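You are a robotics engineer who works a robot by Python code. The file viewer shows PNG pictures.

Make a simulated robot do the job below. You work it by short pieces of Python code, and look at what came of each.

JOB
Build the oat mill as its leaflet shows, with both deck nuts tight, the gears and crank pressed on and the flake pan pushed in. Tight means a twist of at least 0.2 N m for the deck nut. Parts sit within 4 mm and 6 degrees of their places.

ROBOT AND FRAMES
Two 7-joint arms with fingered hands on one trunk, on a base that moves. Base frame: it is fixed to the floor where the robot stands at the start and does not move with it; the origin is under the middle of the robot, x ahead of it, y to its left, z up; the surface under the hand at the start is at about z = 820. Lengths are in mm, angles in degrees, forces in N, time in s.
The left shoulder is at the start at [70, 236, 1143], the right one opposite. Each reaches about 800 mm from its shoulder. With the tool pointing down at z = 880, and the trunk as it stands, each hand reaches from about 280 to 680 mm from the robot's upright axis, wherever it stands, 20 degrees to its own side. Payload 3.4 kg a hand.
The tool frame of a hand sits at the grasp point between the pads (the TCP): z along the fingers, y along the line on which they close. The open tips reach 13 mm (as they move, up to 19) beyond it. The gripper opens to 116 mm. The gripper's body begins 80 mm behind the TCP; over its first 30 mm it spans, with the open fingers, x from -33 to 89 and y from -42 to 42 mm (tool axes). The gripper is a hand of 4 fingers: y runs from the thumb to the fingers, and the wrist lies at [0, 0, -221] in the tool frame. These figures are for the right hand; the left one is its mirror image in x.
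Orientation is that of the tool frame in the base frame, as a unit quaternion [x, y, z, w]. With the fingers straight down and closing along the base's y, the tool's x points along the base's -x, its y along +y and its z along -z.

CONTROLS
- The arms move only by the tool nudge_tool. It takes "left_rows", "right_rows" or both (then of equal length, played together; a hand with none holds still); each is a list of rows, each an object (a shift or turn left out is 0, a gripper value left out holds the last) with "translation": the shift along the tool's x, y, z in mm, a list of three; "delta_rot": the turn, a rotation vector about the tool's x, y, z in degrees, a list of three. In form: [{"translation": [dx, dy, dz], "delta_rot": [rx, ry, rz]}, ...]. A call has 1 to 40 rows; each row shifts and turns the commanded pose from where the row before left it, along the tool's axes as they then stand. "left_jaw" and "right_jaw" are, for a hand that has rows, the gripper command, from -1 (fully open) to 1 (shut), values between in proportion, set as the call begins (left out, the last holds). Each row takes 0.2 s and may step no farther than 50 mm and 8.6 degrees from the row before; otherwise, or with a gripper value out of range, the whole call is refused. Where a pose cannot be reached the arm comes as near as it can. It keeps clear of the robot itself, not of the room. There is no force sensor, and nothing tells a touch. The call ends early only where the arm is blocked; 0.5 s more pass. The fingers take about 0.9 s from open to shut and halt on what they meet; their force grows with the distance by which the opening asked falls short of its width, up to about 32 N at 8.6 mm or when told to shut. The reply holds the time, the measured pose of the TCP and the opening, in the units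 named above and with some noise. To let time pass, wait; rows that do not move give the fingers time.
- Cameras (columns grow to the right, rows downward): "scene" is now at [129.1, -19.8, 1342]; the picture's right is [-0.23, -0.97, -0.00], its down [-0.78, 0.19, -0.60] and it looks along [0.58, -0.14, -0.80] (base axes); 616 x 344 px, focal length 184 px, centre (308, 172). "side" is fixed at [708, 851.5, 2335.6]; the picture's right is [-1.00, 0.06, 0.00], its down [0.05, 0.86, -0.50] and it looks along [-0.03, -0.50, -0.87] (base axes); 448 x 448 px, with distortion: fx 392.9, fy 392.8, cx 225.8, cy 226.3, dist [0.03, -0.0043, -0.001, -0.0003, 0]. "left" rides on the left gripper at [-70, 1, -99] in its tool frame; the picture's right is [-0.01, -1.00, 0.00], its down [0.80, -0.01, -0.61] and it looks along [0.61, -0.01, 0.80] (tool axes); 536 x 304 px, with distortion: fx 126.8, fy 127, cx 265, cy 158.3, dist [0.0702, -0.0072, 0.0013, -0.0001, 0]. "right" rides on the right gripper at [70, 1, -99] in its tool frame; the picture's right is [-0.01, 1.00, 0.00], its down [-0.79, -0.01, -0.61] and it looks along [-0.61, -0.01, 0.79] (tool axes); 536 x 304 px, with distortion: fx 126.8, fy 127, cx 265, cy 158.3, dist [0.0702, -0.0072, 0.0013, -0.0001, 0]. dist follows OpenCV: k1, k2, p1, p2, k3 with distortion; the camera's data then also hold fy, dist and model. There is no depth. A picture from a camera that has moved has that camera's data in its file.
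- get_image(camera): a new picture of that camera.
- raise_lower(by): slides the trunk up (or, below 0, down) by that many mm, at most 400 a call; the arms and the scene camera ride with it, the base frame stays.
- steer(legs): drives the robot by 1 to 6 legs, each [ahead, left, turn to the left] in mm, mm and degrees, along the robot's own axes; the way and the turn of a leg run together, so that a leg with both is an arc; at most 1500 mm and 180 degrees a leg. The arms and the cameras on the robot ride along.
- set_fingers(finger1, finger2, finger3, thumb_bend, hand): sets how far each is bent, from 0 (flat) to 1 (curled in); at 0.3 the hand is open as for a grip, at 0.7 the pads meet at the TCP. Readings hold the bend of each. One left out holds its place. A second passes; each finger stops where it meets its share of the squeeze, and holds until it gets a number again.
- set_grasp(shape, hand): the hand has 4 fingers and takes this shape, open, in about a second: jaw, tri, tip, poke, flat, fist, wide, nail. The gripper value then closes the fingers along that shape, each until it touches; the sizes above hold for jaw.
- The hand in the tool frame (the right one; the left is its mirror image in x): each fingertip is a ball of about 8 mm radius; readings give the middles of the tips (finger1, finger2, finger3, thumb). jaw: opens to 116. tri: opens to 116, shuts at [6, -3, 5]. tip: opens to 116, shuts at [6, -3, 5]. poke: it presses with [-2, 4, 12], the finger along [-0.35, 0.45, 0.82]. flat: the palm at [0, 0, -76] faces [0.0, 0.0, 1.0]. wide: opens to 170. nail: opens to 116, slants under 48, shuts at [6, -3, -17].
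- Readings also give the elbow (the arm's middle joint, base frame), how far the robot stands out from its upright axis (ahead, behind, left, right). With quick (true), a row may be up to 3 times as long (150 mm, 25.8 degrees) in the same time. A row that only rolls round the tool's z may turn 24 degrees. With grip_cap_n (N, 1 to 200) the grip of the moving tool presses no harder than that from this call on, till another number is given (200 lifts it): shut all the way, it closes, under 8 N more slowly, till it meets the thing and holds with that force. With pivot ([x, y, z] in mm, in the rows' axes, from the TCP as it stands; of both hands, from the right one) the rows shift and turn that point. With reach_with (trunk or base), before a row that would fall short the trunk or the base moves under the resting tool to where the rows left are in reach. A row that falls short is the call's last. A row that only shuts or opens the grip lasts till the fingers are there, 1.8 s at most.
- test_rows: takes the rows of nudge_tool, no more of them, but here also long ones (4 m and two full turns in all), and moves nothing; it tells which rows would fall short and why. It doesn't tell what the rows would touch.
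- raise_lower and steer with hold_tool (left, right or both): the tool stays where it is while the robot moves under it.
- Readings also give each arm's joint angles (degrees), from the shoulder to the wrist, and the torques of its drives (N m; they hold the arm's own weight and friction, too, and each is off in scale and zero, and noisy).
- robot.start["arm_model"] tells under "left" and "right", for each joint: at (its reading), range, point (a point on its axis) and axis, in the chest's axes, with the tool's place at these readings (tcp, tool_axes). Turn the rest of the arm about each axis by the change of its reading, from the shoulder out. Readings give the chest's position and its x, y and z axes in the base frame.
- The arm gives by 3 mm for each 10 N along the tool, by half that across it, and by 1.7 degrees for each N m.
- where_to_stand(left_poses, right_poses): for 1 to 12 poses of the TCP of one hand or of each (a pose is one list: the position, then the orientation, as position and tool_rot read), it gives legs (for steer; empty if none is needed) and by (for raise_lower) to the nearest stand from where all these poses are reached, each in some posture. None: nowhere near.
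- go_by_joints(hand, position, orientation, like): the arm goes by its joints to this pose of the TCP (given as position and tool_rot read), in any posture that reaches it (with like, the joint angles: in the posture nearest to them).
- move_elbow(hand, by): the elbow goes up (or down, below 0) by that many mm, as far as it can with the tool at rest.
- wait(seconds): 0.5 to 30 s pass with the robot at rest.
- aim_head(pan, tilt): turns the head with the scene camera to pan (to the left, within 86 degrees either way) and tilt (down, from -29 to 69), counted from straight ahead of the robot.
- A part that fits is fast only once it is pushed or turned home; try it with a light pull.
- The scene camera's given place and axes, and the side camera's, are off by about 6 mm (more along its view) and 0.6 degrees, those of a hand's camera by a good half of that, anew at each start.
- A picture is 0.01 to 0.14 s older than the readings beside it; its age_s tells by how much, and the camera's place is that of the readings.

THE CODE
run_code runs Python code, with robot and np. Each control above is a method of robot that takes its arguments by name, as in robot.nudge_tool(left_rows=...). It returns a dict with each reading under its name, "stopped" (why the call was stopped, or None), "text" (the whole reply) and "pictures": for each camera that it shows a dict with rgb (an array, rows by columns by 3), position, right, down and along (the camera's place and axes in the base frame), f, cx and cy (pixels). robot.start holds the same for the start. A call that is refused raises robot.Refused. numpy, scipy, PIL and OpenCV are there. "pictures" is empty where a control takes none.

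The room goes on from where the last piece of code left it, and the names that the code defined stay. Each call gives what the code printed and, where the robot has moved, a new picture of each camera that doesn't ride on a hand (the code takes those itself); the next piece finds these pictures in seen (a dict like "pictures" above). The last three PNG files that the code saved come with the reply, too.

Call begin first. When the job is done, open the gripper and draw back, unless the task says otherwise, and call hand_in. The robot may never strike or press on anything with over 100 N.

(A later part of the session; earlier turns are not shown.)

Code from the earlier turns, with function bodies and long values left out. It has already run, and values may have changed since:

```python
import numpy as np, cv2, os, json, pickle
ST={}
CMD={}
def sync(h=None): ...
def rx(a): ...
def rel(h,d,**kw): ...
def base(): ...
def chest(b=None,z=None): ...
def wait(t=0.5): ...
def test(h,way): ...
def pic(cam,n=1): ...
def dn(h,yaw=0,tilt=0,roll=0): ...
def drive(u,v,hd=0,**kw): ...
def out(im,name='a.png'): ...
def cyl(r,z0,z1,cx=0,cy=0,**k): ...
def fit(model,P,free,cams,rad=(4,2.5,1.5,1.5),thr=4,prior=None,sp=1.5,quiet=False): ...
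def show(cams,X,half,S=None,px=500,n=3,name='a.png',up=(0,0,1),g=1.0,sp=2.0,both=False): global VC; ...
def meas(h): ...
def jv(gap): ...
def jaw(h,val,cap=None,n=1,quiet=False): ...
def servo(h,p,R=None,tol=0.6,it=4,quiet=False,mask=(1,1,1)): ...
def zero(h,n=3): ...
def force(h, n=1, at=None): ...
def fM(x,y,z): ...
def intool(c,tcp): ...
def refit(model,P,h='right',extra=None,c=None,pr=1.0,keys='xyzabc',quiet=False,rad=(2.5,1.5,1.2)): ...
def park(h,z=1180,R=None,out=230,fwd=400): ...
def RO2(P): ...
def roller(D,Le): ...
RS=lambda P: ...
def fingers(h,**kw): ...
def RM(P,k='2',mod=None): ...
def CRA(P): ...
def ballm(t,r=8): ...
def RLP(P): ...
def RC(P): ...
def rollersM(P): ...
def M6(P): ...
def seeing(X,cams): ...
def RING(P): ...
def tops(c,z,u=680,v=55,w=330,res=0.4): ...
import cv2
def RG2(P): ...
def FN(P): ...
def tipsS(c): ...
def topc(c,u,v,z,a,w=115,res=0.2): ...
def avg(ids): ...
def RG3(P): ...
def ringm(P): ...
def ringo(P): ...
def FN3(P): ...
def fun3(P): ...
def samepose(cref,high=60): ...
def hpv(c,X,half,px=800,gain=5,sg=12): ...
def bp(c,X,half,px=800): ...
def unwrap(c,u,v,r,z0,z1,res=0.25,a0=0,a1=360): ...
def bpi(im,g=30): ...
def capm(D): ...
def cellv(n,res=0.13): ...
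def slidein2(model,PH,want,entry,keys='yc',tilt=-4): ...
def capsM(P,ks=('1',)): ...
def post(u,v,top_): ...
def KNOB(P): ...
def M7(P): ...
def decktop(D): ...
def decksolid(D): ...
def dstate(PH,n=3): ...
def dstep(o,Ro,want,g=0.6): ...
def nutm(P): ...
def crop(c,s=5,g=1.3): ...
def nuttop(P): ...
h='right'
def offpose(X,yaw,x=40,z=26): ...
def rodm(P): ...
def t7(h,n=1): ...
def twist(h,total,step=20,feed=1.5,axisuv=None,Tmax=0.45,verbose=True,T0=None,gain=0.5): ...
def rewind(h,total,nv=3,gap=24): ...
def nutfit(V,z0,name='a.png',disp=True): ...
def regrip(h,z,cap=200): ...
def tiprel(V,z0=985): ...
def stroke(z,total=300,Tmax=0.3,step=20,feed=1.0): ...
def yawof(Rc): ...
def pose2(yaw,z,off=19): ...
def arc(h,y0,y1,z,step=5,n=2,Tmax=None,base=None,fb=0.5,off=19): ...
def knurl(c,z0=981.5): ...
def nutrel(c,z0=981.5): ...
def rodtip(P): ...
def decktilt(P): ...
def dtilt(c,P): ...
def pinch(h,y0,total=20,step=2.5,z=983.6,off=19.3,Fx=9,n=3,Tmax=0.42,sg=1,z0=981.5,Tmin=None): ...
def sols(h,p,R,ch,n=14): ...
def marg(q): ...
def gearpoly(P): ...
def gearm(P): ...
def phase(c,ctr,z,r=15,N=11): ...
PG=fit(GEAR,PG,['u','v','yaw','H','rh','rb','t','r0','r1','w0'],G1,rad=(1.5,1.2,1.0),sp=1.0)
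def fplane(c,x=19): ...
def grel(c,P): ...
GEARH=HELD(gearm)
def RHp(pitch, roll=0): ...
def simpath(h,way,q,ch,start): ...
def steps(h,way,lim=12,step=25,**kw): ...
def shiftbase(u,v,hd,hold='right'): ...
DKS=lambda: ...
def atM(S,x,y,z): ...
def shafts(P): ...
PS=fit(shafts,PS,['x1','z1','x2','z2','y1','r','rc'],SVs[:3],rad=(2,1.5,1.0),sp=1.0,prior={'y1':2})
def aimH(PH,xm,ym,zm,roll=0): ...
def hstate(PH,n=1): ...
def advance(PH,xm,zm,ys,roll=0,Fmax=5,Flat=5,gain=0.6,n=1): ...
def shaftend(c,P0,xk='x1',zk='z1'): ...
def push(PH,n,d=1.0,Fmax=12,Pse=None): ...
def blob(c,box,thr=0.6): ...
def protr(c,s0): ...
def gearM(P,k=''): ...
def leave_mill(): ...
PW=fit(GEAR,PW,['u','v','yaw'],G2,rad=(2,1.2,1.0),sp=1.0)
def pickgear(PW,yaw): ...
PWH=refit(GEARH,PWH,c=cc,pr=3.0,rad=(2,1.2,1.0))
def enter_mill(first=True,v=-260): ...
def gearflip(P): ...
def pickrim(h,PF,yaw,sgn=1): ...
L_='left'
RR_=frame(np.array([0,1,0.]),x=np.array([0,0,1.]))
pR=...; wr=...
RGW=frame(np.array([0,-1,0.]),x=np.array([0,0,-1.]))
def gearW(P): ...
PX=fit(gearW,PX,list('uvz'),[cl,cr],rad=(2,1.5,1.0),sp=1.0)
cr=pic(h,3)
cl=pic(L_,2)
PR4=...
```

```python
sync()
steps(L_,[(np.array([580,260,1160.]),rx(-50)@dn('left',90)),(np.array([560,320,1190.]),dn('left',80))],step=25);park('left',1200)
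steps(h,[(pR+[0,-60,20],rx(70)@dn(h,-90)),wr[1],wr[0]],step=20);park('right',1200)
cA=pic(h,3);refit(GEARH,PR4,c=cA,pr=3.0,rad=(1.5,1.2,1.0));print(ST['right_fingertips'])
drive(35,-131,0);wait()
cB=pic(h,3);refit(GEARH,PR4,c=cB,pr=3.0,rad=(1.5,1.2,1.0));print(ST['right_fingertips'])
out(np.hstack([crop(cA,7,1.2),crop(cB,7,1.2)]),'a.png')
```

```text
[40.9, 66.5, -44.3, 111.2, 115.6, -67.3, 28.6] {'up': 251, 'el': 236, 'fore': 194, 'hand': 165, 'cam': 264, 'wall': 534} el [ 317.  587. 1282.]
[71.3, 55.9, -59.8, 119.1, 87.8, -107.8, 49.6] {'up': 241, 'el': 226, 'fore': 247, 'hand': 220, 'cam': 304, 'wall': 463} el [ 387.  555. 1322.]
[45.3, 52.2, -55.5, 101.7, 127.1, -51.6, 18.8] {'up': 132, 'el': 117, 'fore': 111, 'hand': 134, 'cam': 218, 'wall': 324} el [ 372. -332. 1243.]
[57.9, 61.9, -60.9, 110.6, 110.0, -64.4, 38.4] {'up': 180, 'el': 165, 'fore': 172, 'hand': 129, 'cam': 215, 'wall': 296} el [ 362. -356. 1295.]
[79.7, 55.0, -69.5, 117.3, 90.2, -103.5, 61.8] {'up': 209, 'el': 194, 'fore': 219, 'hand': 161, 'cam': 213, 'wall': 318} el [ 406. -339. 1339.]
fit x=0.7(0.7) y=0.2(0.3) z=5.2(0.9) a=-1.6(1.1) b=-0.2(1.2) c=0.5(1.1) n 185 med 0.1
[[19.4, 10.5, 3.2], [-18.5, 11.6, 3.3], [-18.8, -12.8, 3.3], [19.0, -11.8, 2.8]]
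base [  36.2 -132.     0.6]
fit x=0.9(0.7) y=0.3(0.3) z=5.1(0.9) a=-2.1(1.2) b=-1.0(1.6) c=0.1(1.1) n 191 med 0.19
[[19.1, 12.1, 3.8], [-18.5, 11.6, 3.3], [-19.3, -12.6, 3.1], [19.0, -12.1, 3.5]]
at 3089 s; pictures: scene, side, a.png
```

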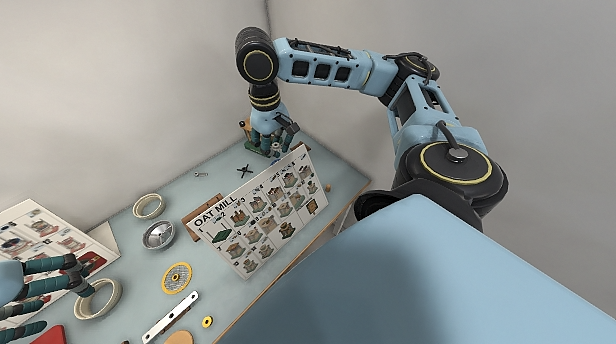

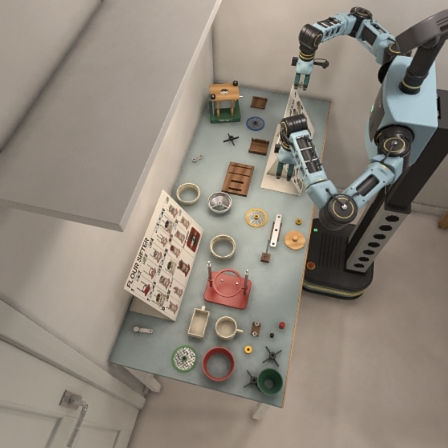

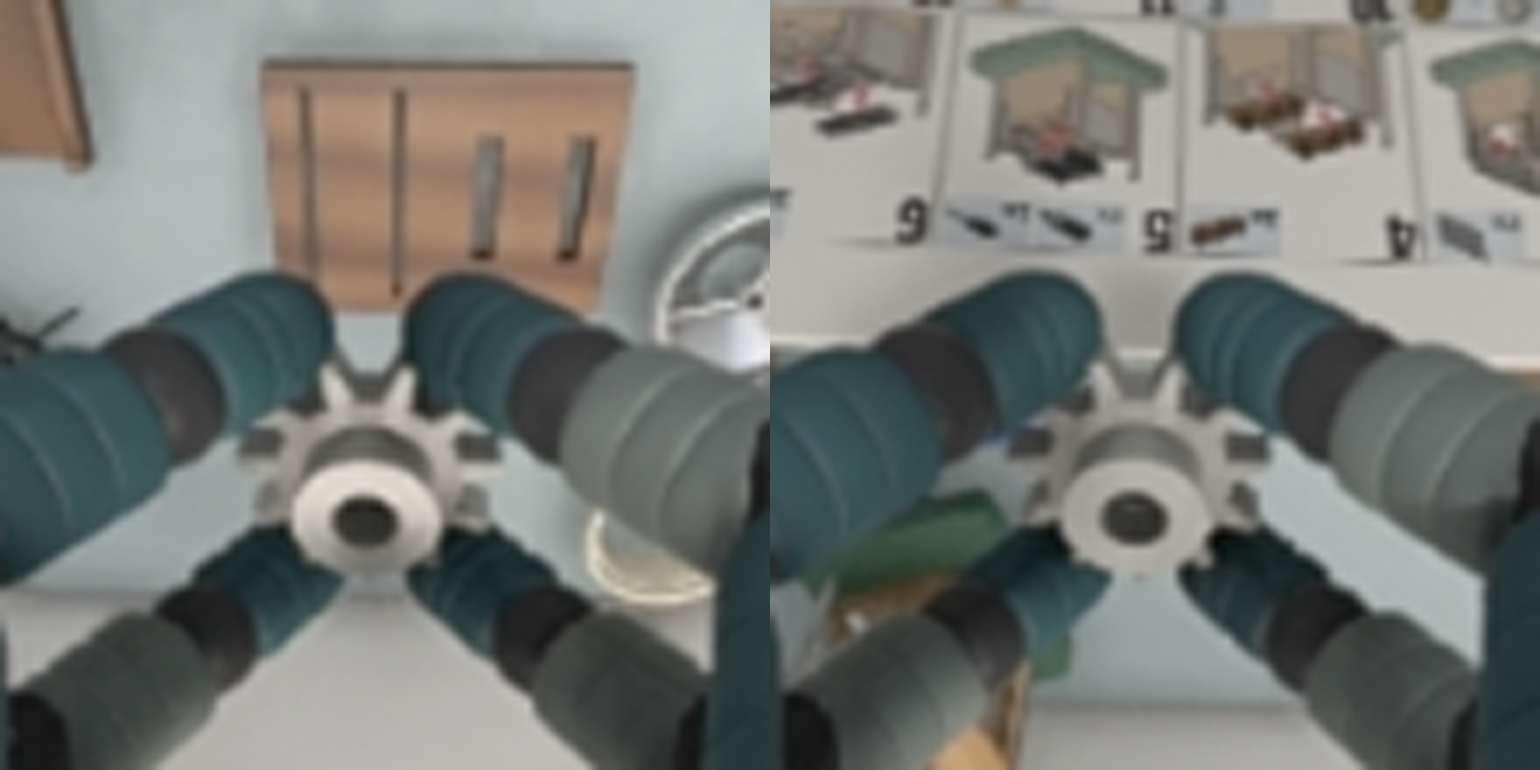

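```python
enter_mill()
SB=[]
for pm in ((-15,-150,64),(25,-150,64),(5,-135,62)):
    steps(h,[(np.array(fM(*pm)),RHp(90))],step=12);SB.append(pic(h,3))
print(ST['right_fingertips'])
def shaft2(P): return atM([cyl(3.8,-(P['yc2']-P['y2']),-0.6)],P['x2'],P['y2'],P['z2'])+atM([cyl(6.8,-2.5,0)],P['x2'],P['yc2'],P['z2'])
PS2=fit(shaft2,PS,['x2','z2'],SB,rad=(2,1.5,1.0),sp=1.0)
for c in SB: fit(shaft2,PS2,['x2','z2'],[c],rad=(1.5,1.0),sp=1.0)
gB=dict(x=-14,y=-48,z=89.3,ph=2)
show(SB,fM(0,-60,89),32,S=shaft2(PS2)+gearM(gB),px=600,n=3,name='a.png',g=1.8,both=True)
```

```text
[71.5, 78.9, -64.7, 101.7, 87.8, -97.6, -37.8] {'up': 354, 'el': 340, 'fore': 261, 'hand': 126, 'cam': 176, 'wall': 27} el [ 190. -626. 1352.]
[65.9, 77.1, -65.8, 88.8, 85.0, -90.7, -8.6] {'up': 342, 'el': 327, 'fore': 229, 'hand': 108, 'cam': 120, 'wall': 29} el [ 195. -624. 1342.]
[67.3, 72.2, -72.1, 80.9, 83.7, -84.7, 79.7] {'up': 317, 'el': 302, 'fore': 195, 'hand': 90, 'cam': 154, 'wall': 39} el [ 216. -616. 1329.]
[54.6, 63.4, -75.2, 70.3, 80.9, -68.6, 78.4] {'up': 268, 'el': 253, 'fore': 87, 'hand': 57, 'cam': 121, 'wall': 59} el [ 233. -597. 1283.]
[38.0, 67.5, -65.8, 71.9, 103.8, -24.1, 55.9] {'up': 293, 'el': 277, 'fore': 84, 'hand': 68, 'cam': 122, 'wall': 48} el [ 199. -608. 1274.]

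[43.1, 82.8, -64.4, 90.2, 111.9, -19.1, 57.1] {'up': 291, 'el': 281, 'fore': 86, 'hand': 71, 'cam': 115, 'wall': 22} el [ 159. -634. 1190.]
[14.0, 77.2, -37.7, 88.2, 156.0, -10.6, 6.5] {'up': 284, 'el': 272, 'fore': 83, 'hand': 71, 'cam': 106, 'wall': 27} el [ 150. -624. 1158.]
[-1.2, 56.3, -10.1, 81.7, 150.4, -19.1, -7.8] {'up': 248, 'el': 233, 'fore': 77, 'hand': 72, 'cam': 106, 'wall': 58} el [ 136. -589. 1067.]
[2.5, 35.7, 2.9, 71.0, 144.5, -33.4, -21.4] {'up': 193, 'el': 178, 'fore': 55, 'hand': 74, 'cam': 108, 'wall': 66} el [ 150. -526. 1006.]
 None
base [  45.1 -192.     0.2] [-2.0, 31.1, 0.3, 82.9, 140.4, -23.7, -20.6] {'up': 207, 'el': 191, 'fore': 61, 'hand': 70, 'cam': 106, 'wall': 70} el [ 136. -570.  988.]
 None
base [  58.1 -259.2    0.1] [-5.7, 26.0, -3.8, 92.5, 135.7, -14.8, -21.0] {'up': 222, 'el': 206, 'fore': 66, 'hand': 68, 'cam': 104, 'wall': 40} el [ 128. -614.  978.]
[-1.6, 23.6, -4.0, 86.3, 135.0, -17.9, -22.5] {'up': 202, 'el': 186, 'fore': 66, 'hand': 78, 'cam': 121, 'wall': 51} el [ 148. -605.  970.]
[1.2, 26.3, -1.7, 80.9, 135.6, -22.8, -20.6] {'up': 200, 'el': 184, 'fore': 98, 'hand': 116, 'cam': 152, 'wall': 32} el [ 158. -618.  978.]
[3.2, 23.5, -3.9, 80.3, 133.8, -20.0, -20.9] {'up': 185, 'el': 169, 'fore': 75, 'hand': 98, 'cam': 145, 'wall': 51} el [ 166. -604.  974.]
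[[19.4, 12.3, 3.5], [-19.7, 11.9, 3.4], [-18.4, -13.4, 2.4], [19.1, -12.4, 3.3]]
fit x2=16.8(0.2) z2=89.1(0.2) n 377 med 0.16
fit x2=17.0(0.3) z2=89.1(0.3) n 134 med 0.12
fit x2=16.6(0.3) z2=89.3(0.3) n 136 med 0.13
fit x2=16.7(0.4) z2=88.9(0.3) n 117 med 0.17
at 3119 s; pictures: scene, side, a.png
```

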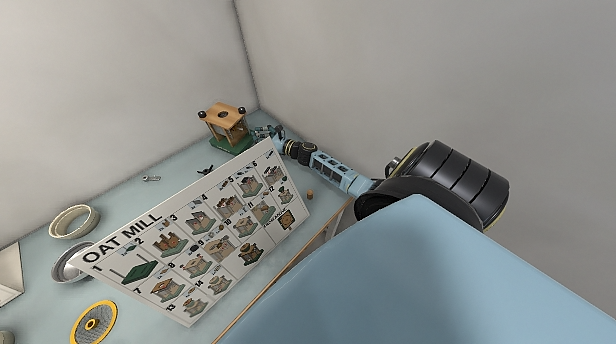

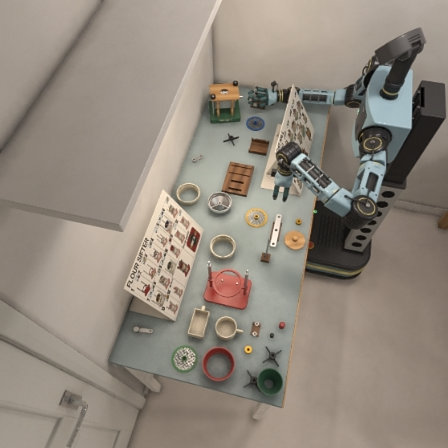

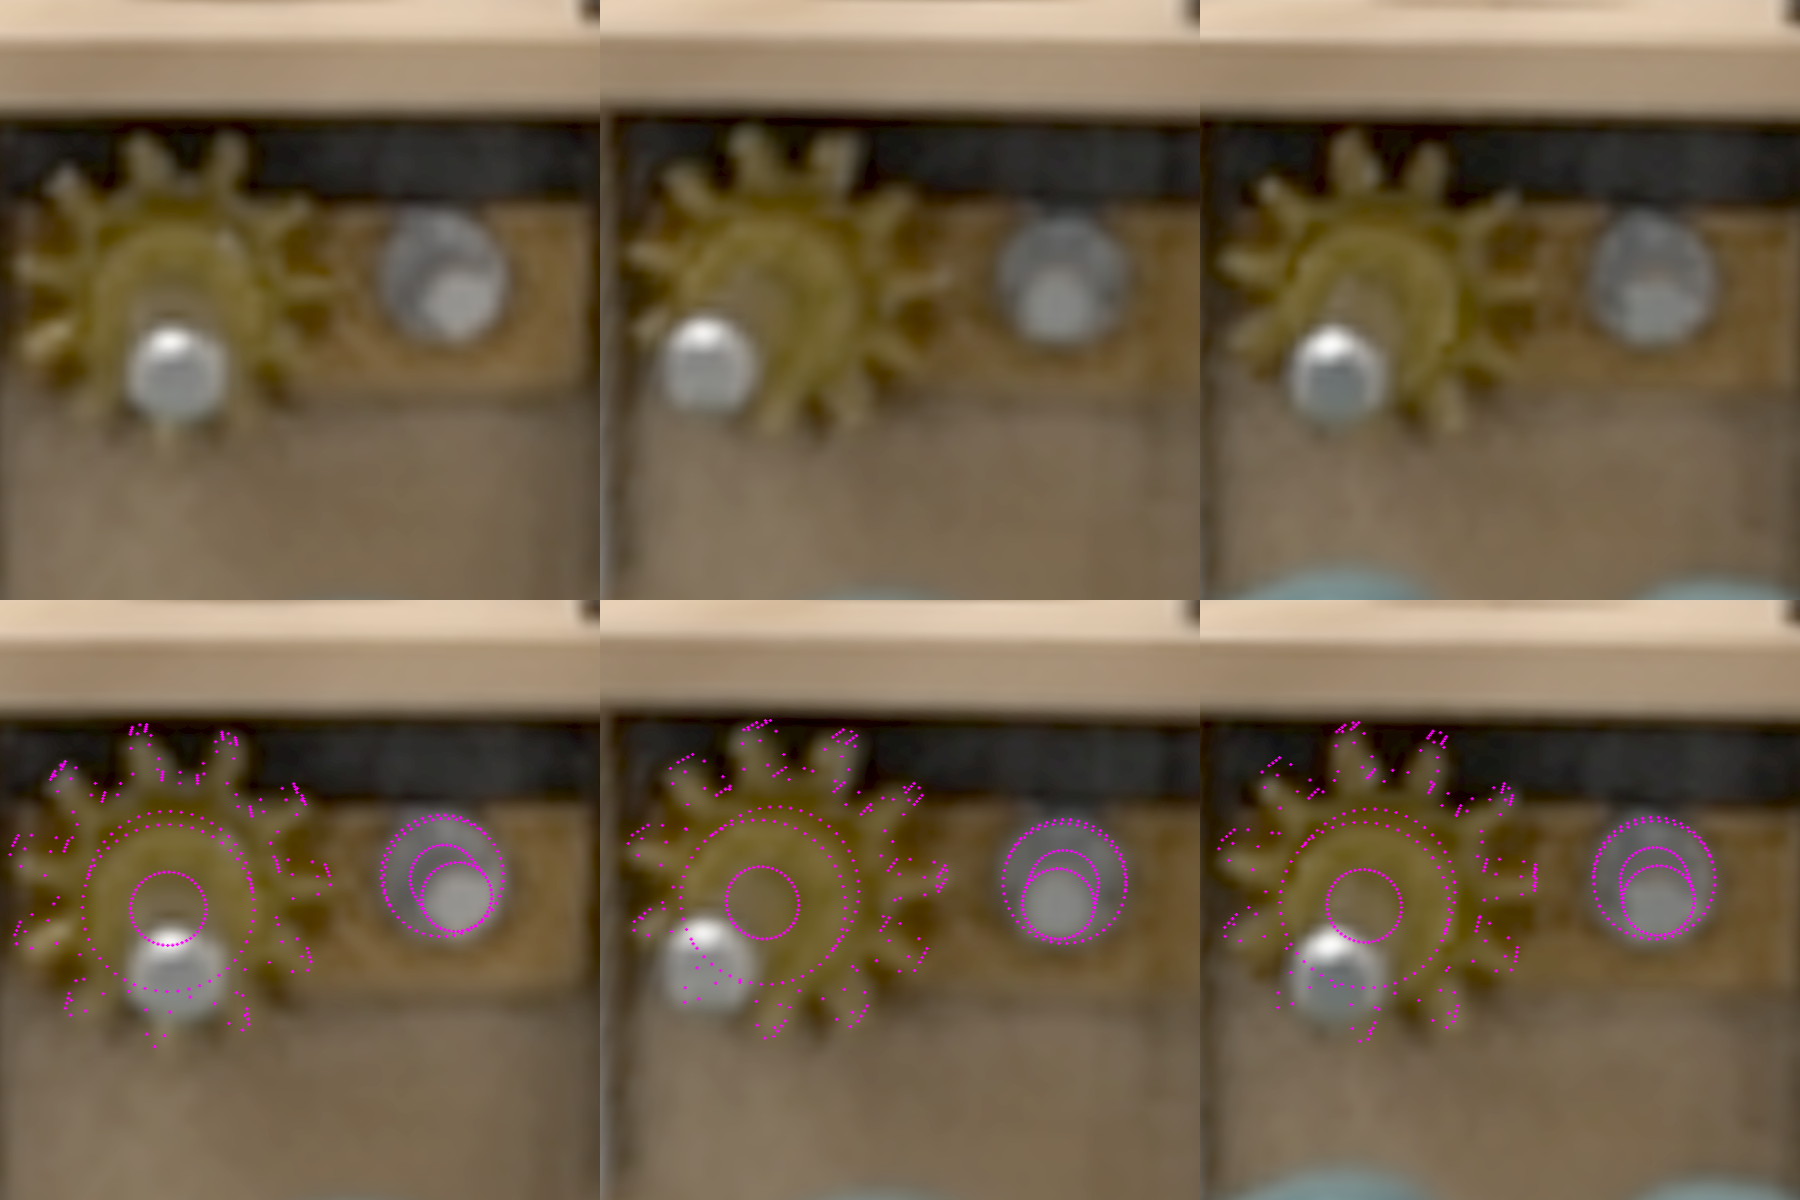

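```python
sync(h);q=np.array(ST['right_joint angles']);b=base();chn=chest()
pS=np.array([548,-570,900.])
p0=np.array(fM(0,-165,75))
wdn=[(p0,RHp(90))]+[(p0+(pS-p0)*t+[0,0,30*np.sin(np.pi*t)],RHp(90*(1-t))) for t in (0.2,0.4,0.6,0.8,1.0)]+[(pS-[0,0,62],RHp(0))]
st=CMD[h]
for x in wdn:
    q=simpath(h,[x],q,chn,st);st=x
print(test(h,wdn))
```

```text
True [ -4.  27.  -2.  89. 135. -18. -18.] margin 29 {'up': 202, 'el': 186, 'fore': 82, 'hand': 91, 'cam': 124, 'wall': 34} elbow [ 138. -619.  979.]
True [ 12.  69. -40. 106. 150.  11.   5.] margin 14 {'up': 257, 'el': 241, 'fore': 87, 'hand': 77, 'cam': 110, 'wall': -89} elbow [ 170. -743. 1116.]
False [ 110.   73. -145.  111.  162.   15.   20.] margin 2 {'up': 297, 'el': 316, 'fore': 84, 'hand': 70, 'cam': 107, 'wall': -100} elbow [ 222. -752. 1234.]
False [ 108.   71. -145.  104.  162.    1.   23.] margin 2 {'up': 295, 'el': 310, 'fore': 96, 'hand': 80, 'cam': 115, 'wall': -97} elbow [ 230. -749. 1234.]
True [ 120.   59. -144.  104.   92.  -43.  112.] margin 2 {'up': 284, 'el': 289, 'fore': 66, 'hand': 54, 'cam': 121, 'wall': -83} elbow [ 271. -720. 1281.]
True [ 113.   48. -141.   92.  107.  -57.  104.] margin 4 {'up': 253, 'el': 244, 'fore': 65, 'hand': 54, 'cam': 139, 'wall': -55} elbow [ 315. -685. 1281.]
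True [ 103.   44. -141.   87.  106.  -49.  103.] margin 5 {'up': 223, 'el': 208, 'fore': 58, 'hand': 60, 'cam': 166, 'wall': -27} elbow [ 334. -672. 1251.]
every row is in reach
True
at 3119 s; pictures: scene, side
```

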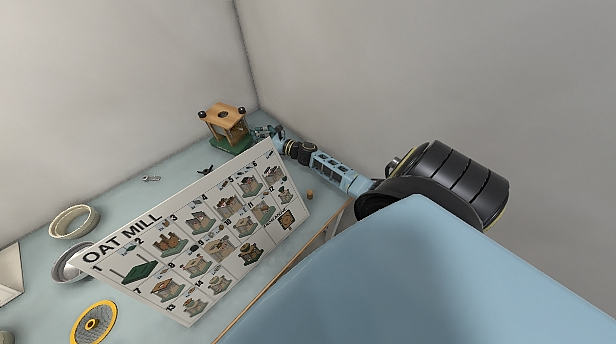

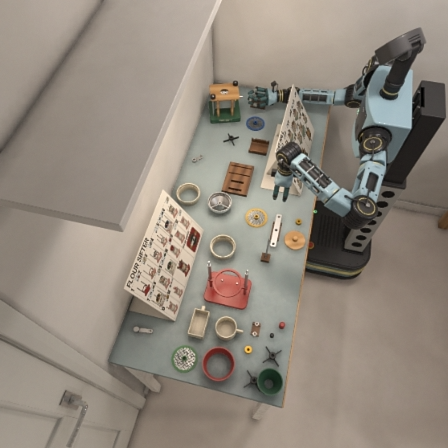

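```python
steps(h,[(p0,RHp(90))],step=12)
shiftbase(50,-195,0);shiftbase(48,-140,0)
sync(h);q=np.array(ST['right_joint angles']);chn=chest();st=CMD[h]
PWH.update(x=19,y=3,z=19.7,a=0,b=0,c=0)
print('insertion');simpath(h,[aimH(PWH,16.7,-110,89.2,33),aimH(PWH,16.7,-48,89.2,33)],q,chn,st)
print('down')
for x in wdn:
    q=simpath(h,[x],q,chn,st);st=x
```

```text
[-4.3, 26.4, -1.7, 89.8, 133.9, -18.4, -18.2] {'up': 218, 'el': 202, 'fore': 83, 'hand': 89, 'cam': 121, 'wall': 38} el [ 135. -618.  977.]
 None
base [  44.7 -195.6   -0.1] [-0.8, 30.7, 2.2, 80.7, 137.7, -26.8, -18.3] {'up': 202, 'el': 186, 'fore': 73, 'hand': 87, 'cam': 119, 'wall': 54} el [ 143. -571.  990.]
 None
base [  51.  -139.7   -0.3] [1.4, 33.7, 6.4, 72.4, 138.7, -35.3, -17.7] {'up': 186, 'el': 171, 'fore': 66, 'hand': 90, 'cam': 121, 'wall': 51} el [ 155. -533. 1000.]
insertion
True [ 28.  30. -10.  45. 143. -36.   7.] margin 18 {'up': 105, 'el': 90, 'fore': 16, 'hand': 93, 'cam': 134, 'wall': 50} elbow [ 258. -508. 1027.]
down
True [  2.  34.   6.  71. 138. -35. -18.] margin 26 {'up': 183, 'el': 168, 'fore': 66, 'hand': 91, 'cam': 124, 'wall': 50} elbow [ 158. -531. 1001.]
True [ -5.  62.  -9.  89. 134. -15.  14.] margin 28 {'up': 211, 'el': 195, 'fore': 77, 'hand': 77, 'cam': 110, 'wall': 38} elbow [ 136. -616. 1091.]
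True [ 27.  84. -49.  97. 104. -15.  64.] margin 31 {'up': 282, 'el': 272, 'fore': 82, 'hand': 66, 'cam': 107, 'wall': 8} elbow [ 158. -646. 1191.]
True [ 35.  82. -49.  97.  87. -42.  82.] margin 47 {'up': 283, 'el': 276, 'fore': 71, 'hand': 57, 'cam': 110, 'wall': 8} elbow [ 170. -643. 1187.]
True [ 43.  73. -50.  90.  79. -67.  84.] margin 48 {'up': 250, 'el': 235, 'fore': 65, 'hand': 54, 'cam': 121, 'wall': 13} elbow [ 203. -631. 1165.]
True [ 51.  62. -54.  79.  73. -87.  83.] margin 28 {'up': 198, 'el': 182, 'fore': 49, 'hand': 54, 'cam': 139, 'wall': 30} elbow [ 246. -606. 1145.]
True [ 47.  58. -56.  73.  71. -79.  81.] margin 30 {'up': 180, 'el': 164, 'fore': 40, 'hand': 60, 'cam': 166, 'wall': 50} elbow [ 251. -595. 1124.]
at 3126 s; pictures: scene, side
```

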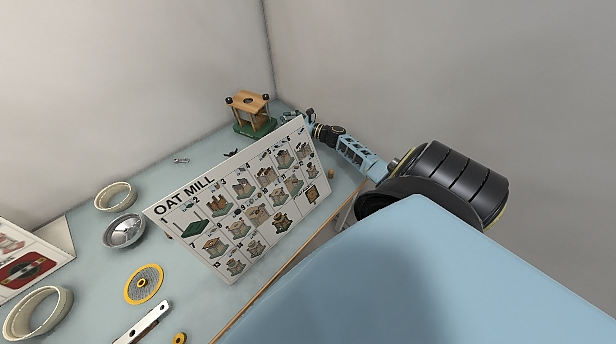

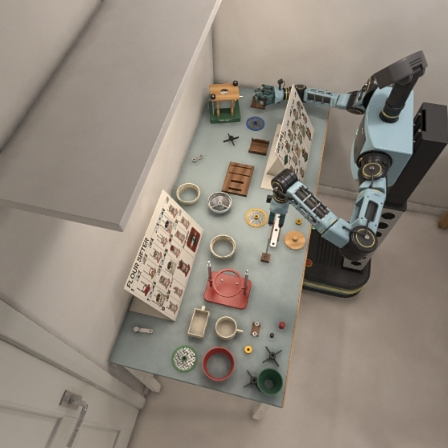

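```python
SW=[(p0,RHp(90)),(np.array([645,-553,940.]),RHp(72)),(np.array([633,-555,948.]),RHp(54)),(np.array([612,-560,945.]),RHp(36)),(np.array([582,-566,928.]),RHp(18)),(pS,RHp(0))]
steps(h,SW[1:],lim=8,step=20)
R=RHp(0);c=pic(h,2);refit(GEARH,PR4,c=c,pr=3.0,rad=(1.5,1.2,1.0))
g=np.array([548,-570,834.5]);steps(h,[(g+[0,0,20],R)],step=15)
servo(h,g+[0,0,10],R,tol=1.2,quiet=True);rel(h,(0,0,-3),step=3);zero(h)
for i in range(8):
    rel(h,(0,0,-1.5),step=2);m=meas(h);F=force(h);print(m[0],F)
    if F[2]>3 or m[0][2]<832.5: break
rel(h,(0,0,0.8),step=2)
jaw(h,jv(22),n=2);jaw(h,jv(36),cap=200,n=2);rel(h,(0,0,30),step=6)
c=pic(h,3);out(crop(c,8,1.1),'a.png')
```

```text
[0.9, 61.9, -14.4, 86.9, 131.5, -14.7, 16.3] {'up': 254, 'el': 239, 'fore': 81, 'hand': 76, 'cam': 116, 'wall': 39} el [ 153. -615. 1090.]
[37.0, 79.8, -56.1, 92.8, 98.0, -19.0, 69.3] {'up': 276, 'el': 267, 'fore': 73, 'hand': 65, 'cam': 123, 'wall': 12} el [ 178. -644. 1177.]
[44.8, 78.0, -55.9, 92.7, 86.1, -44.0, 81.4] {'up': 268, 'el': 256, 'fore': 69, 'hand': 58, 'cam': 131, 'wall': 15} el [ 187. -640. 1178.]
[54.9, 73.0, -61.9, 88.8, 81.9, -65.7, 84.7] {'up': 246, 'el': 232, 'fore': 66, 'hand': 56, 'cam': 138, 'wall': 24} el [ 215. -631. 1177.]
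[58.5, 64.4, -65.1, 80.3, 78.0, -83.8, 84.8] {'up': 206, 'el': 190, 'fore': 49, 'hand': 57, 'cam': 154, 'wall': 42} el [ 249. -614. 1160.]
fit x=1.7(1.5) y=0.7(0.7) z=4.7(2.1) a=-9.5(4.2) b=-0.6(2.7) c=-2.4(2.4) n 58 med 0.31
[54.4, 61.8, -66.4, 76.4, 75.9, -78.2, 83.9] {'up': 193, 'el': 177, 'fore': 38, 'hand': 57, 'cam': 175, 'wall': 49} el [ 251. -605. 1146.]
[ 548.9 -570.7  842.1] [-0.4  0.1  0.9]
[ 549.  -570.6  838.9] [-0.5  0.1  1.2]
[ 549.1 -569.7  838.9] [-0.4  0.1  0.7]
[ 549.2 -570.1  838.1] [-0.4  0.1  0.9]
[ 548.7 -569.7  835.1] [-0.4  0.2  1. ]
[ 548.5 -569.2  835.8] [-0.4  0.1  2.3]
[ 548.9 -569.3  834.5] [-1.1  0.   3. ]
[ 549.2 -569.7  833.4] [-1.8 -0.4  5.6]
right jaw 0.62 gap 21.8 tips [[18.0, 14.8, 3.3], [-19.0, 14.4, 3.1], [-19.1, -12.2, 2.6], [20.0, -16.2, 3.2]]
right jaw 0.38 gap 21.4 tips [[18.9, 0.6, -4.2], [-19.0, 3.0, -1.9], [-18.9, -3.8, -2.0], [19.2, -10.3, -1.1]]
at 3149 s; pictures: scene, side, a.png
```

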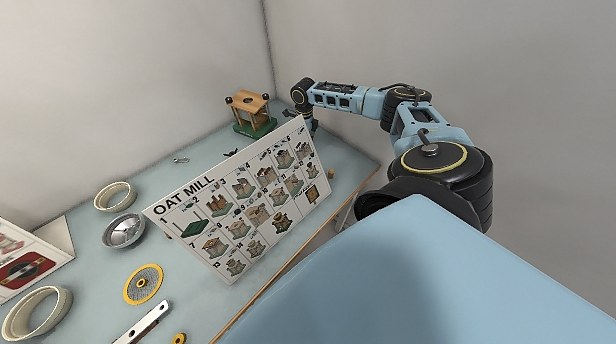

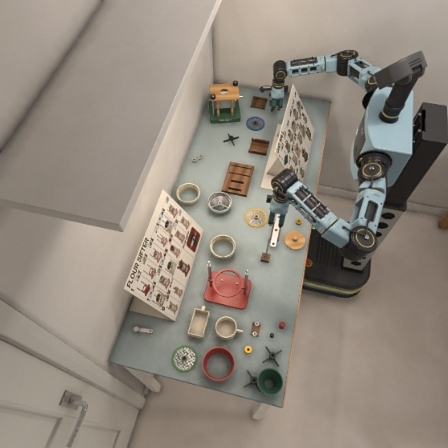

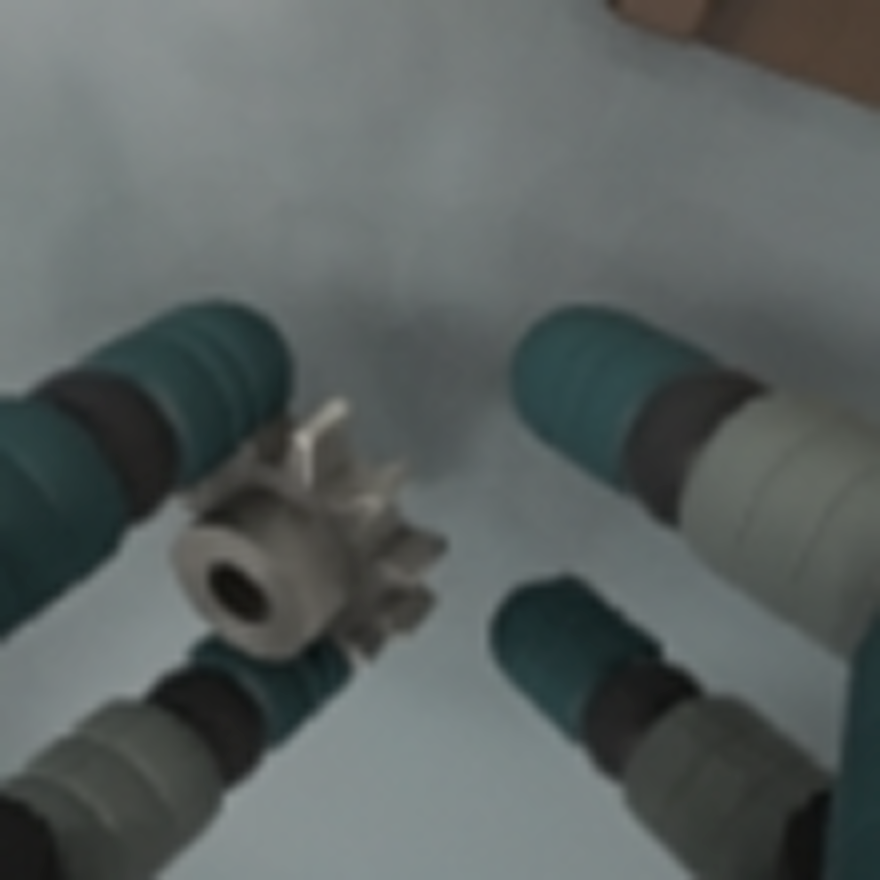

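```python
wait();print(ST['right_fingertips'],ST['right_finger_gap'],ST['right_bend'],meas(h)[0])
zero(h)
for i in range(16):
    m=meas(h);F=force(h)
    if F[2]>3 or m[0][2]<836: break
    rel(h,(0,0,-min(6,max(1.5,(m[0][2]-838)/2))),step=3)
print(m[0],F,ST['right_fingertips'])
c=pic(h,3)
best=None
Pw=dict(PR4);Pw.update(x=0,y=-13,z=3,a=0,b=0,c=0,R0=rx(-32)@PR4['R0'])
Pw2=dict(Pw);Pw2['R0']=rx(32)@PR4['R0']
ct=intool(c,c['tcp'])
show([ct],[0,-10,0],32,S=GEARH(Pw),px=600,n=1,name='a.png',up=(1,0,0),g=1.2,both=True)
```

```text
[[18.6, 17.7, 4.3], [-18.3, 15.4, 4.3], [-19.4, -16.9, 3.8], [19.7, -22.2, 5.2]] 22.6 [0.63, 0.65, 0.64, 0.61] [ 548.2 -571.7  862. ]
[ 548.9 -569.7  835.5] [-1.2 -0.1  2.9] [[18.6, 17.7, 4.3], [-18.3, 15.4, 4.3], [-19.4, -16.9, 3.8], [19.7, -22.2, 5.2]]
at 3155 s; pictures: scene, side, a.png
```

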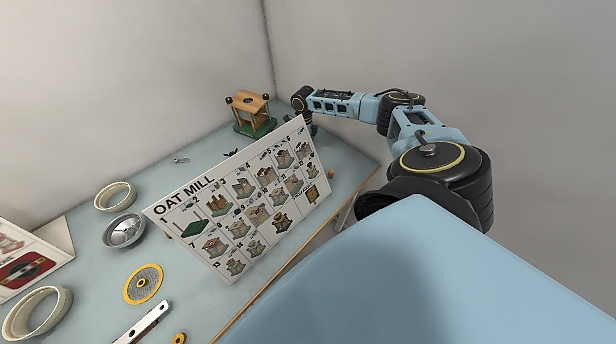

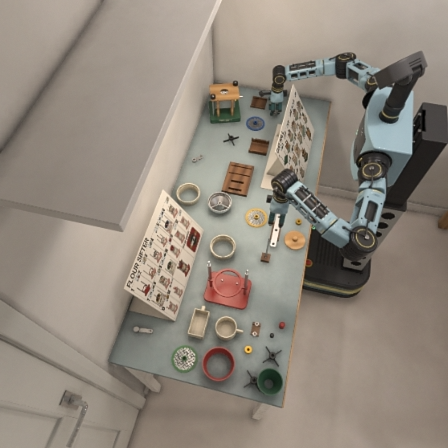

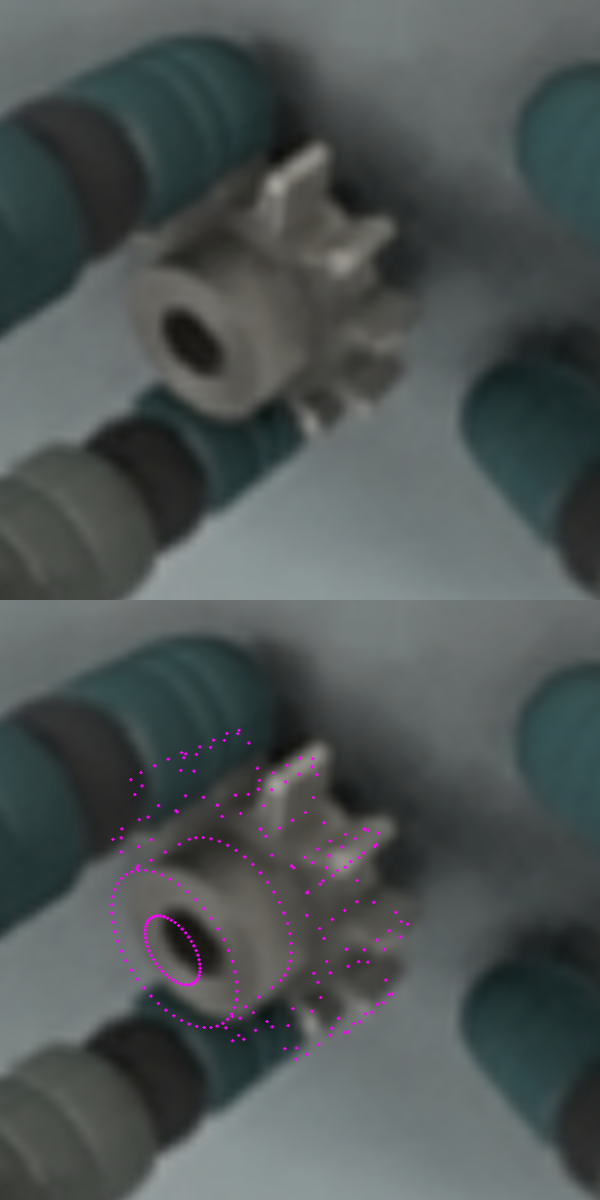

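```python
rel(h,(0,0,1.5),step=2)
fingers(h,thumb_bend=0.52);c1=pic(h,2)
fingers(h,thumb_bend=0.42);c2=pic(h,2)
def crop2(c,s=4,g=1.2):
    im=cv2.resize(c['rgb'][70:210,185:335],None,fx=s,fy=s,interpolation=cv2.INTER_CUBIC).astype(float)
    return (255*(np.clip(im,0,255)/255)**(1/g)).astype(np.uint8)
out(np.hstack([crop2(c1,6),crop2(c2,6)]),'a.png')
```

```text
bend [0.63, 0.65, 0.64, 0.52] gap 36.6 tips [[18.6, 17.7, 4.3], [-18.3, 15.4, 4.3], [-19.4, -16.9, 3.8], [17.6, -34.2, 4.8]]
bend [0.63, 0.65, 0.64, 0.41] gap 52.3 tips [[18.6, 17.7, 4.3], [-18.3, 15.4, 4.3], [-19.5, -18.5, 4.1], [17.4, -49.7, 5.0]]
at 3158 s; pictures: scene, side, a.png
```

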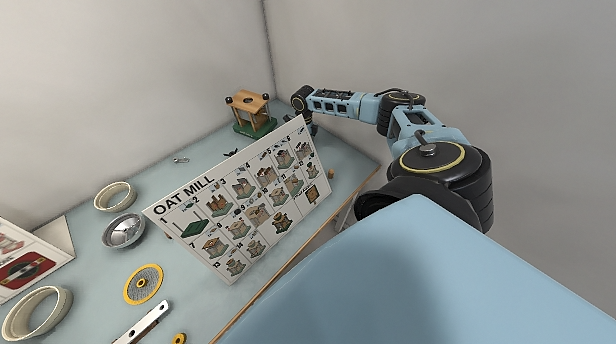

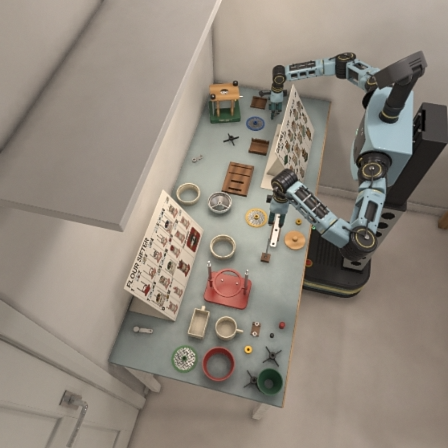

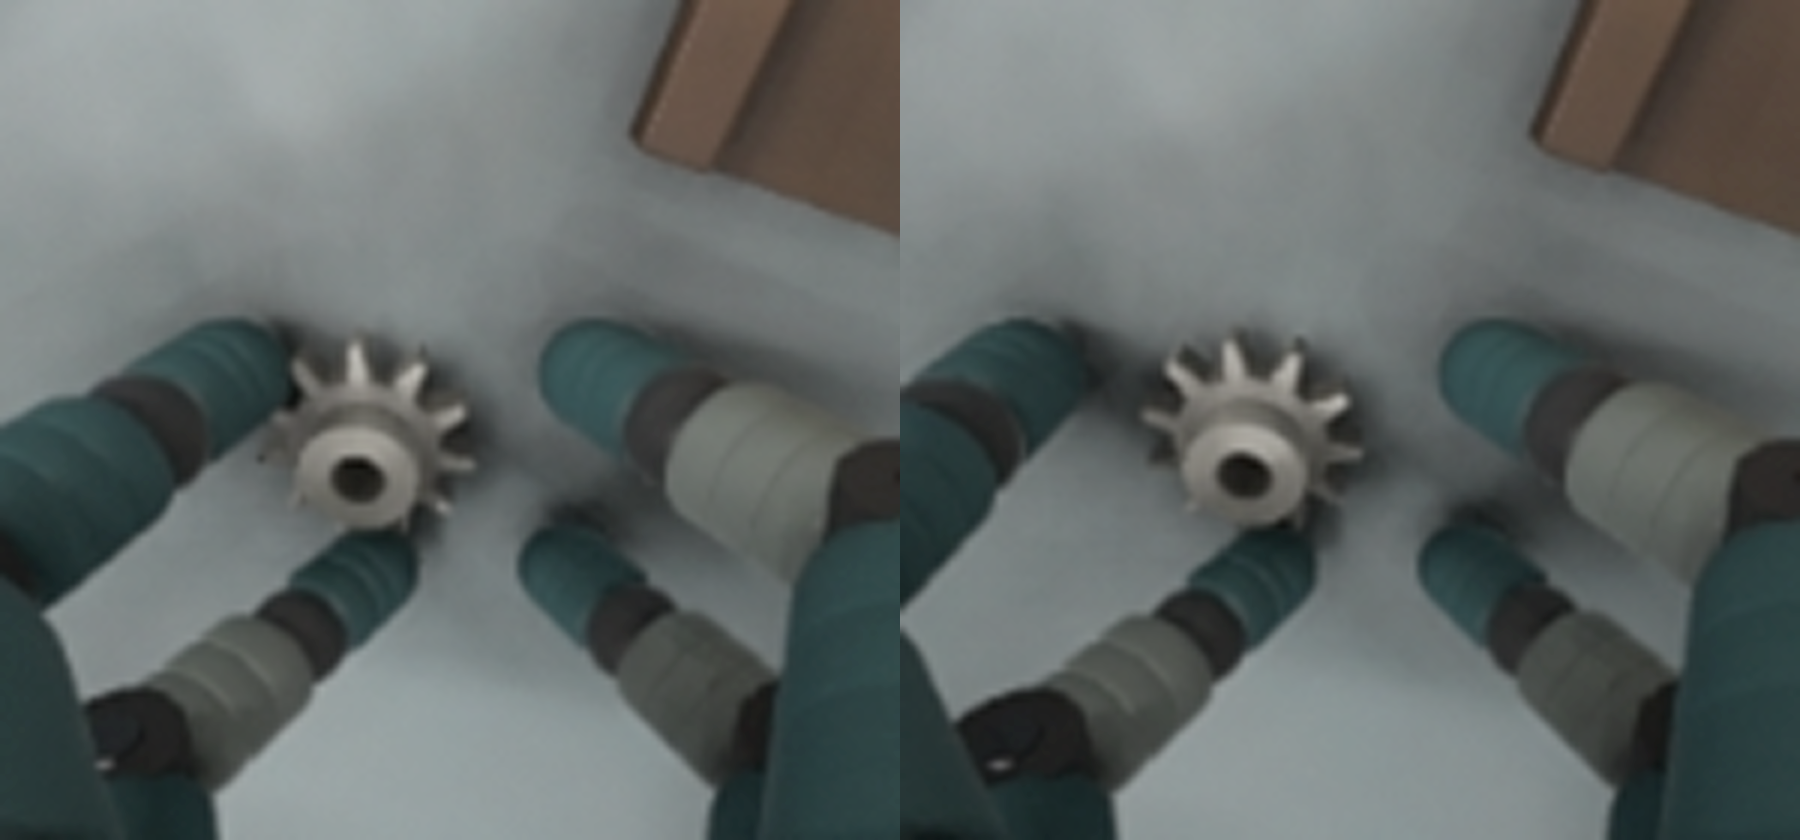

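```python
np.set_printoptions(precision=2,suppress=True)
c=pic(h,2);print(meas(h));print({k:v for k,v in ST.items() if k.startswith('right')})
out(crop(c,2.5),'a.png') if False else None
from PIL import Image
Image.fromarray(c['rgb'].astype(np.uint8)).resize((1608,912),Image.BICUBIC).save('a.png')
out(cellv(9),'b.png')
```

```text
(array([ 549.3 , -570.62,  835.31]), array([[ 0.95,  0.32, -0.  ],
       [ 0.32, -0.95, -0.  ],
       [-0.  ,  0.  , -1.  ]]))
{'right_position': [356.8, -706.4, 833.7], 'right_tool_rot': [1.0, 0.013, -0.001, 0.0], 'right_finger_gap': 52.3, 'right_shape': 'fingers', 'right_bend': [0.63, 0.65, 0.64, 0.41], 'right_fingertips': [[18.6, 17.7, 4.3], [-18.3, 15.4, 4.3], [-19.5, -18.5, 4.1], [17.4, -49.7, 5.0]], 'right_joint angles': [52.3, 60.0, -65.5, 73.7, 75.0, -76.4, 82.8], 'right_joint torques': [10.66, 4.89, 5.15, 1.04, 0.0, 0.03, -0.01], 'right_elbow': [64.7, -651.0, 1133.5], "right joints allow a turn about the tool's z of": [90.0, -250.0], 'right hand out of reach, approached as far as the arm can': 'row 1'}
at 3158 s; pictures: a.png, b.png
```

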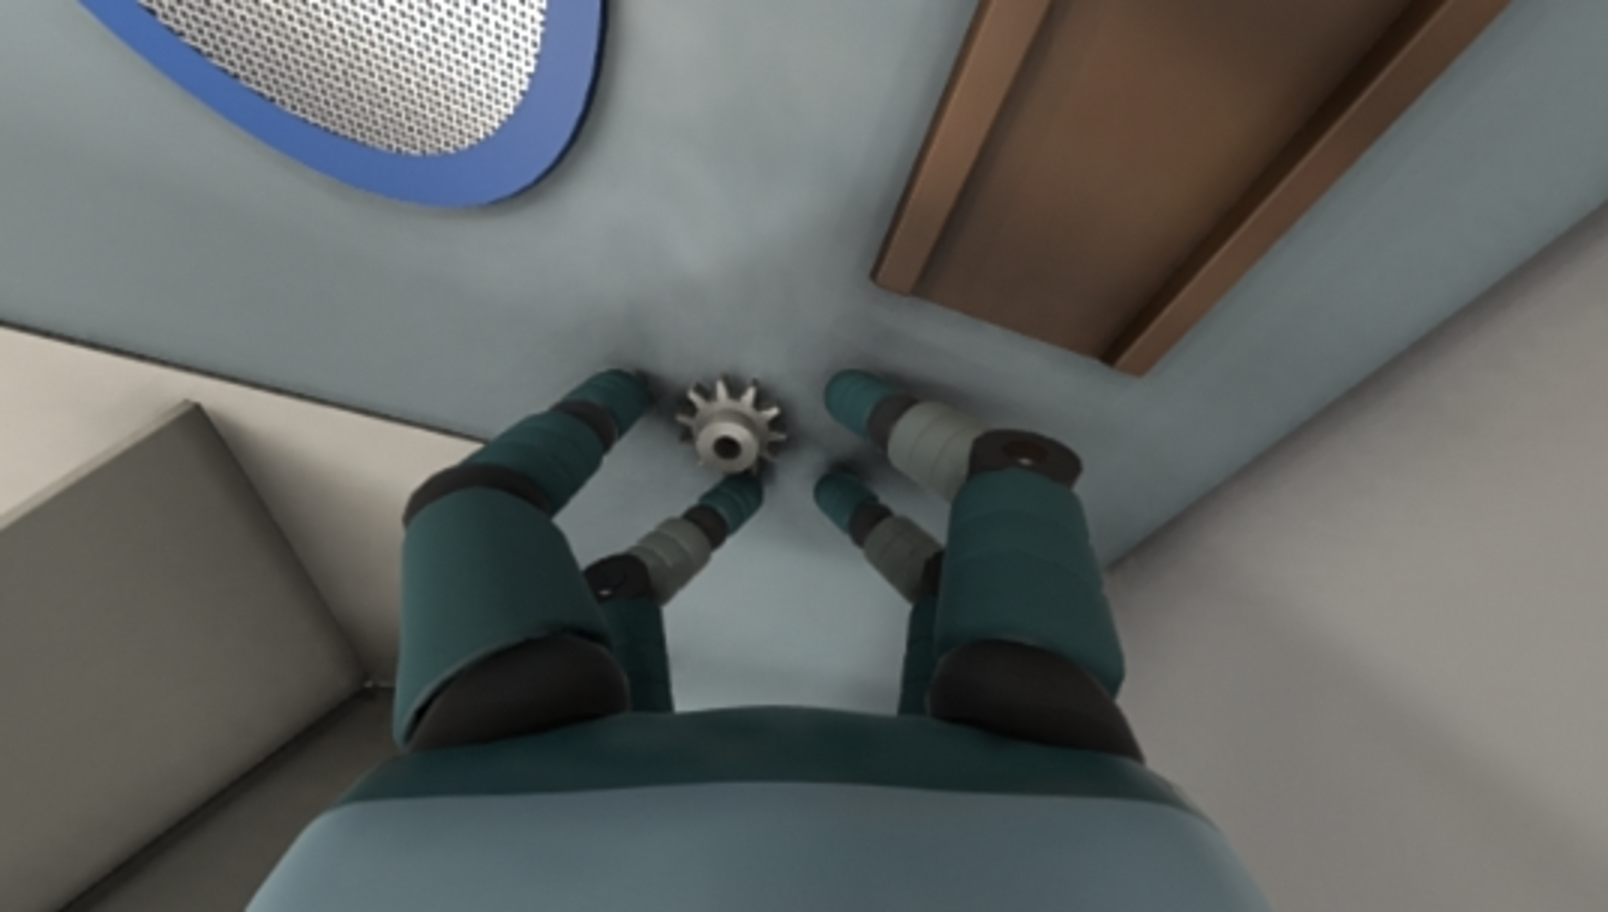

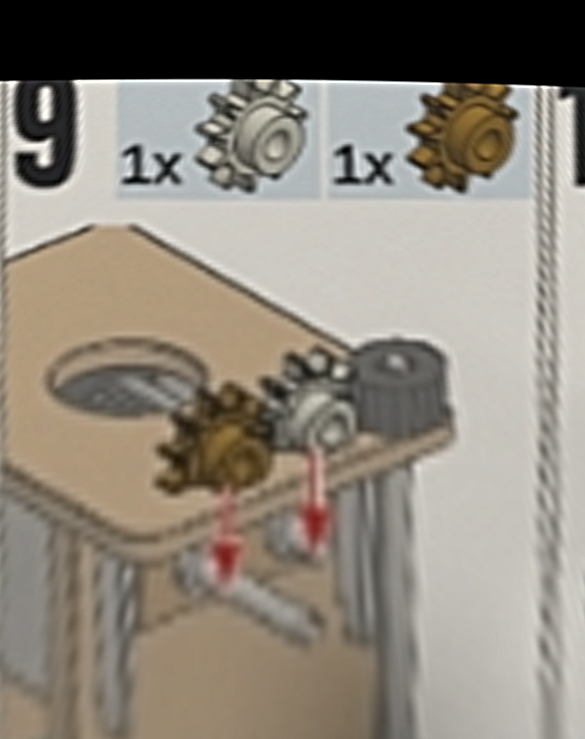

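```python
R=meas(h)[1]
print(CMD[h][0])
rel(h,-4*R[:,0]+np.array([0,0,1.0]),step=3)
rel(h,(0,0,12),step=6)
c0=pic(h,1)
rel(h,(0,0,28),step=10)
c=pic(h,3);print(meas(h))
P0=dict(PW);P0.update(u=548-2,v=-553+2,z=820.6)
Image.fromarray(np.vstack([c0['rgb'],c['rgb']]).astype(np.uint8)).resize((1340,1520),Image.BICUBIC).save('a.png')
```

```text
[ 549.78 -569.26  835.89]
(array([ 546.5 , -569.53,  876.93]), array([[ 0.95,  0.32,  0.  ],
       [ 0.32, -0.95, -0.  ],
       [-0.  ,  0.  , -1.  ]]))
at 3161 s; pictures: scene, side, a.png
```

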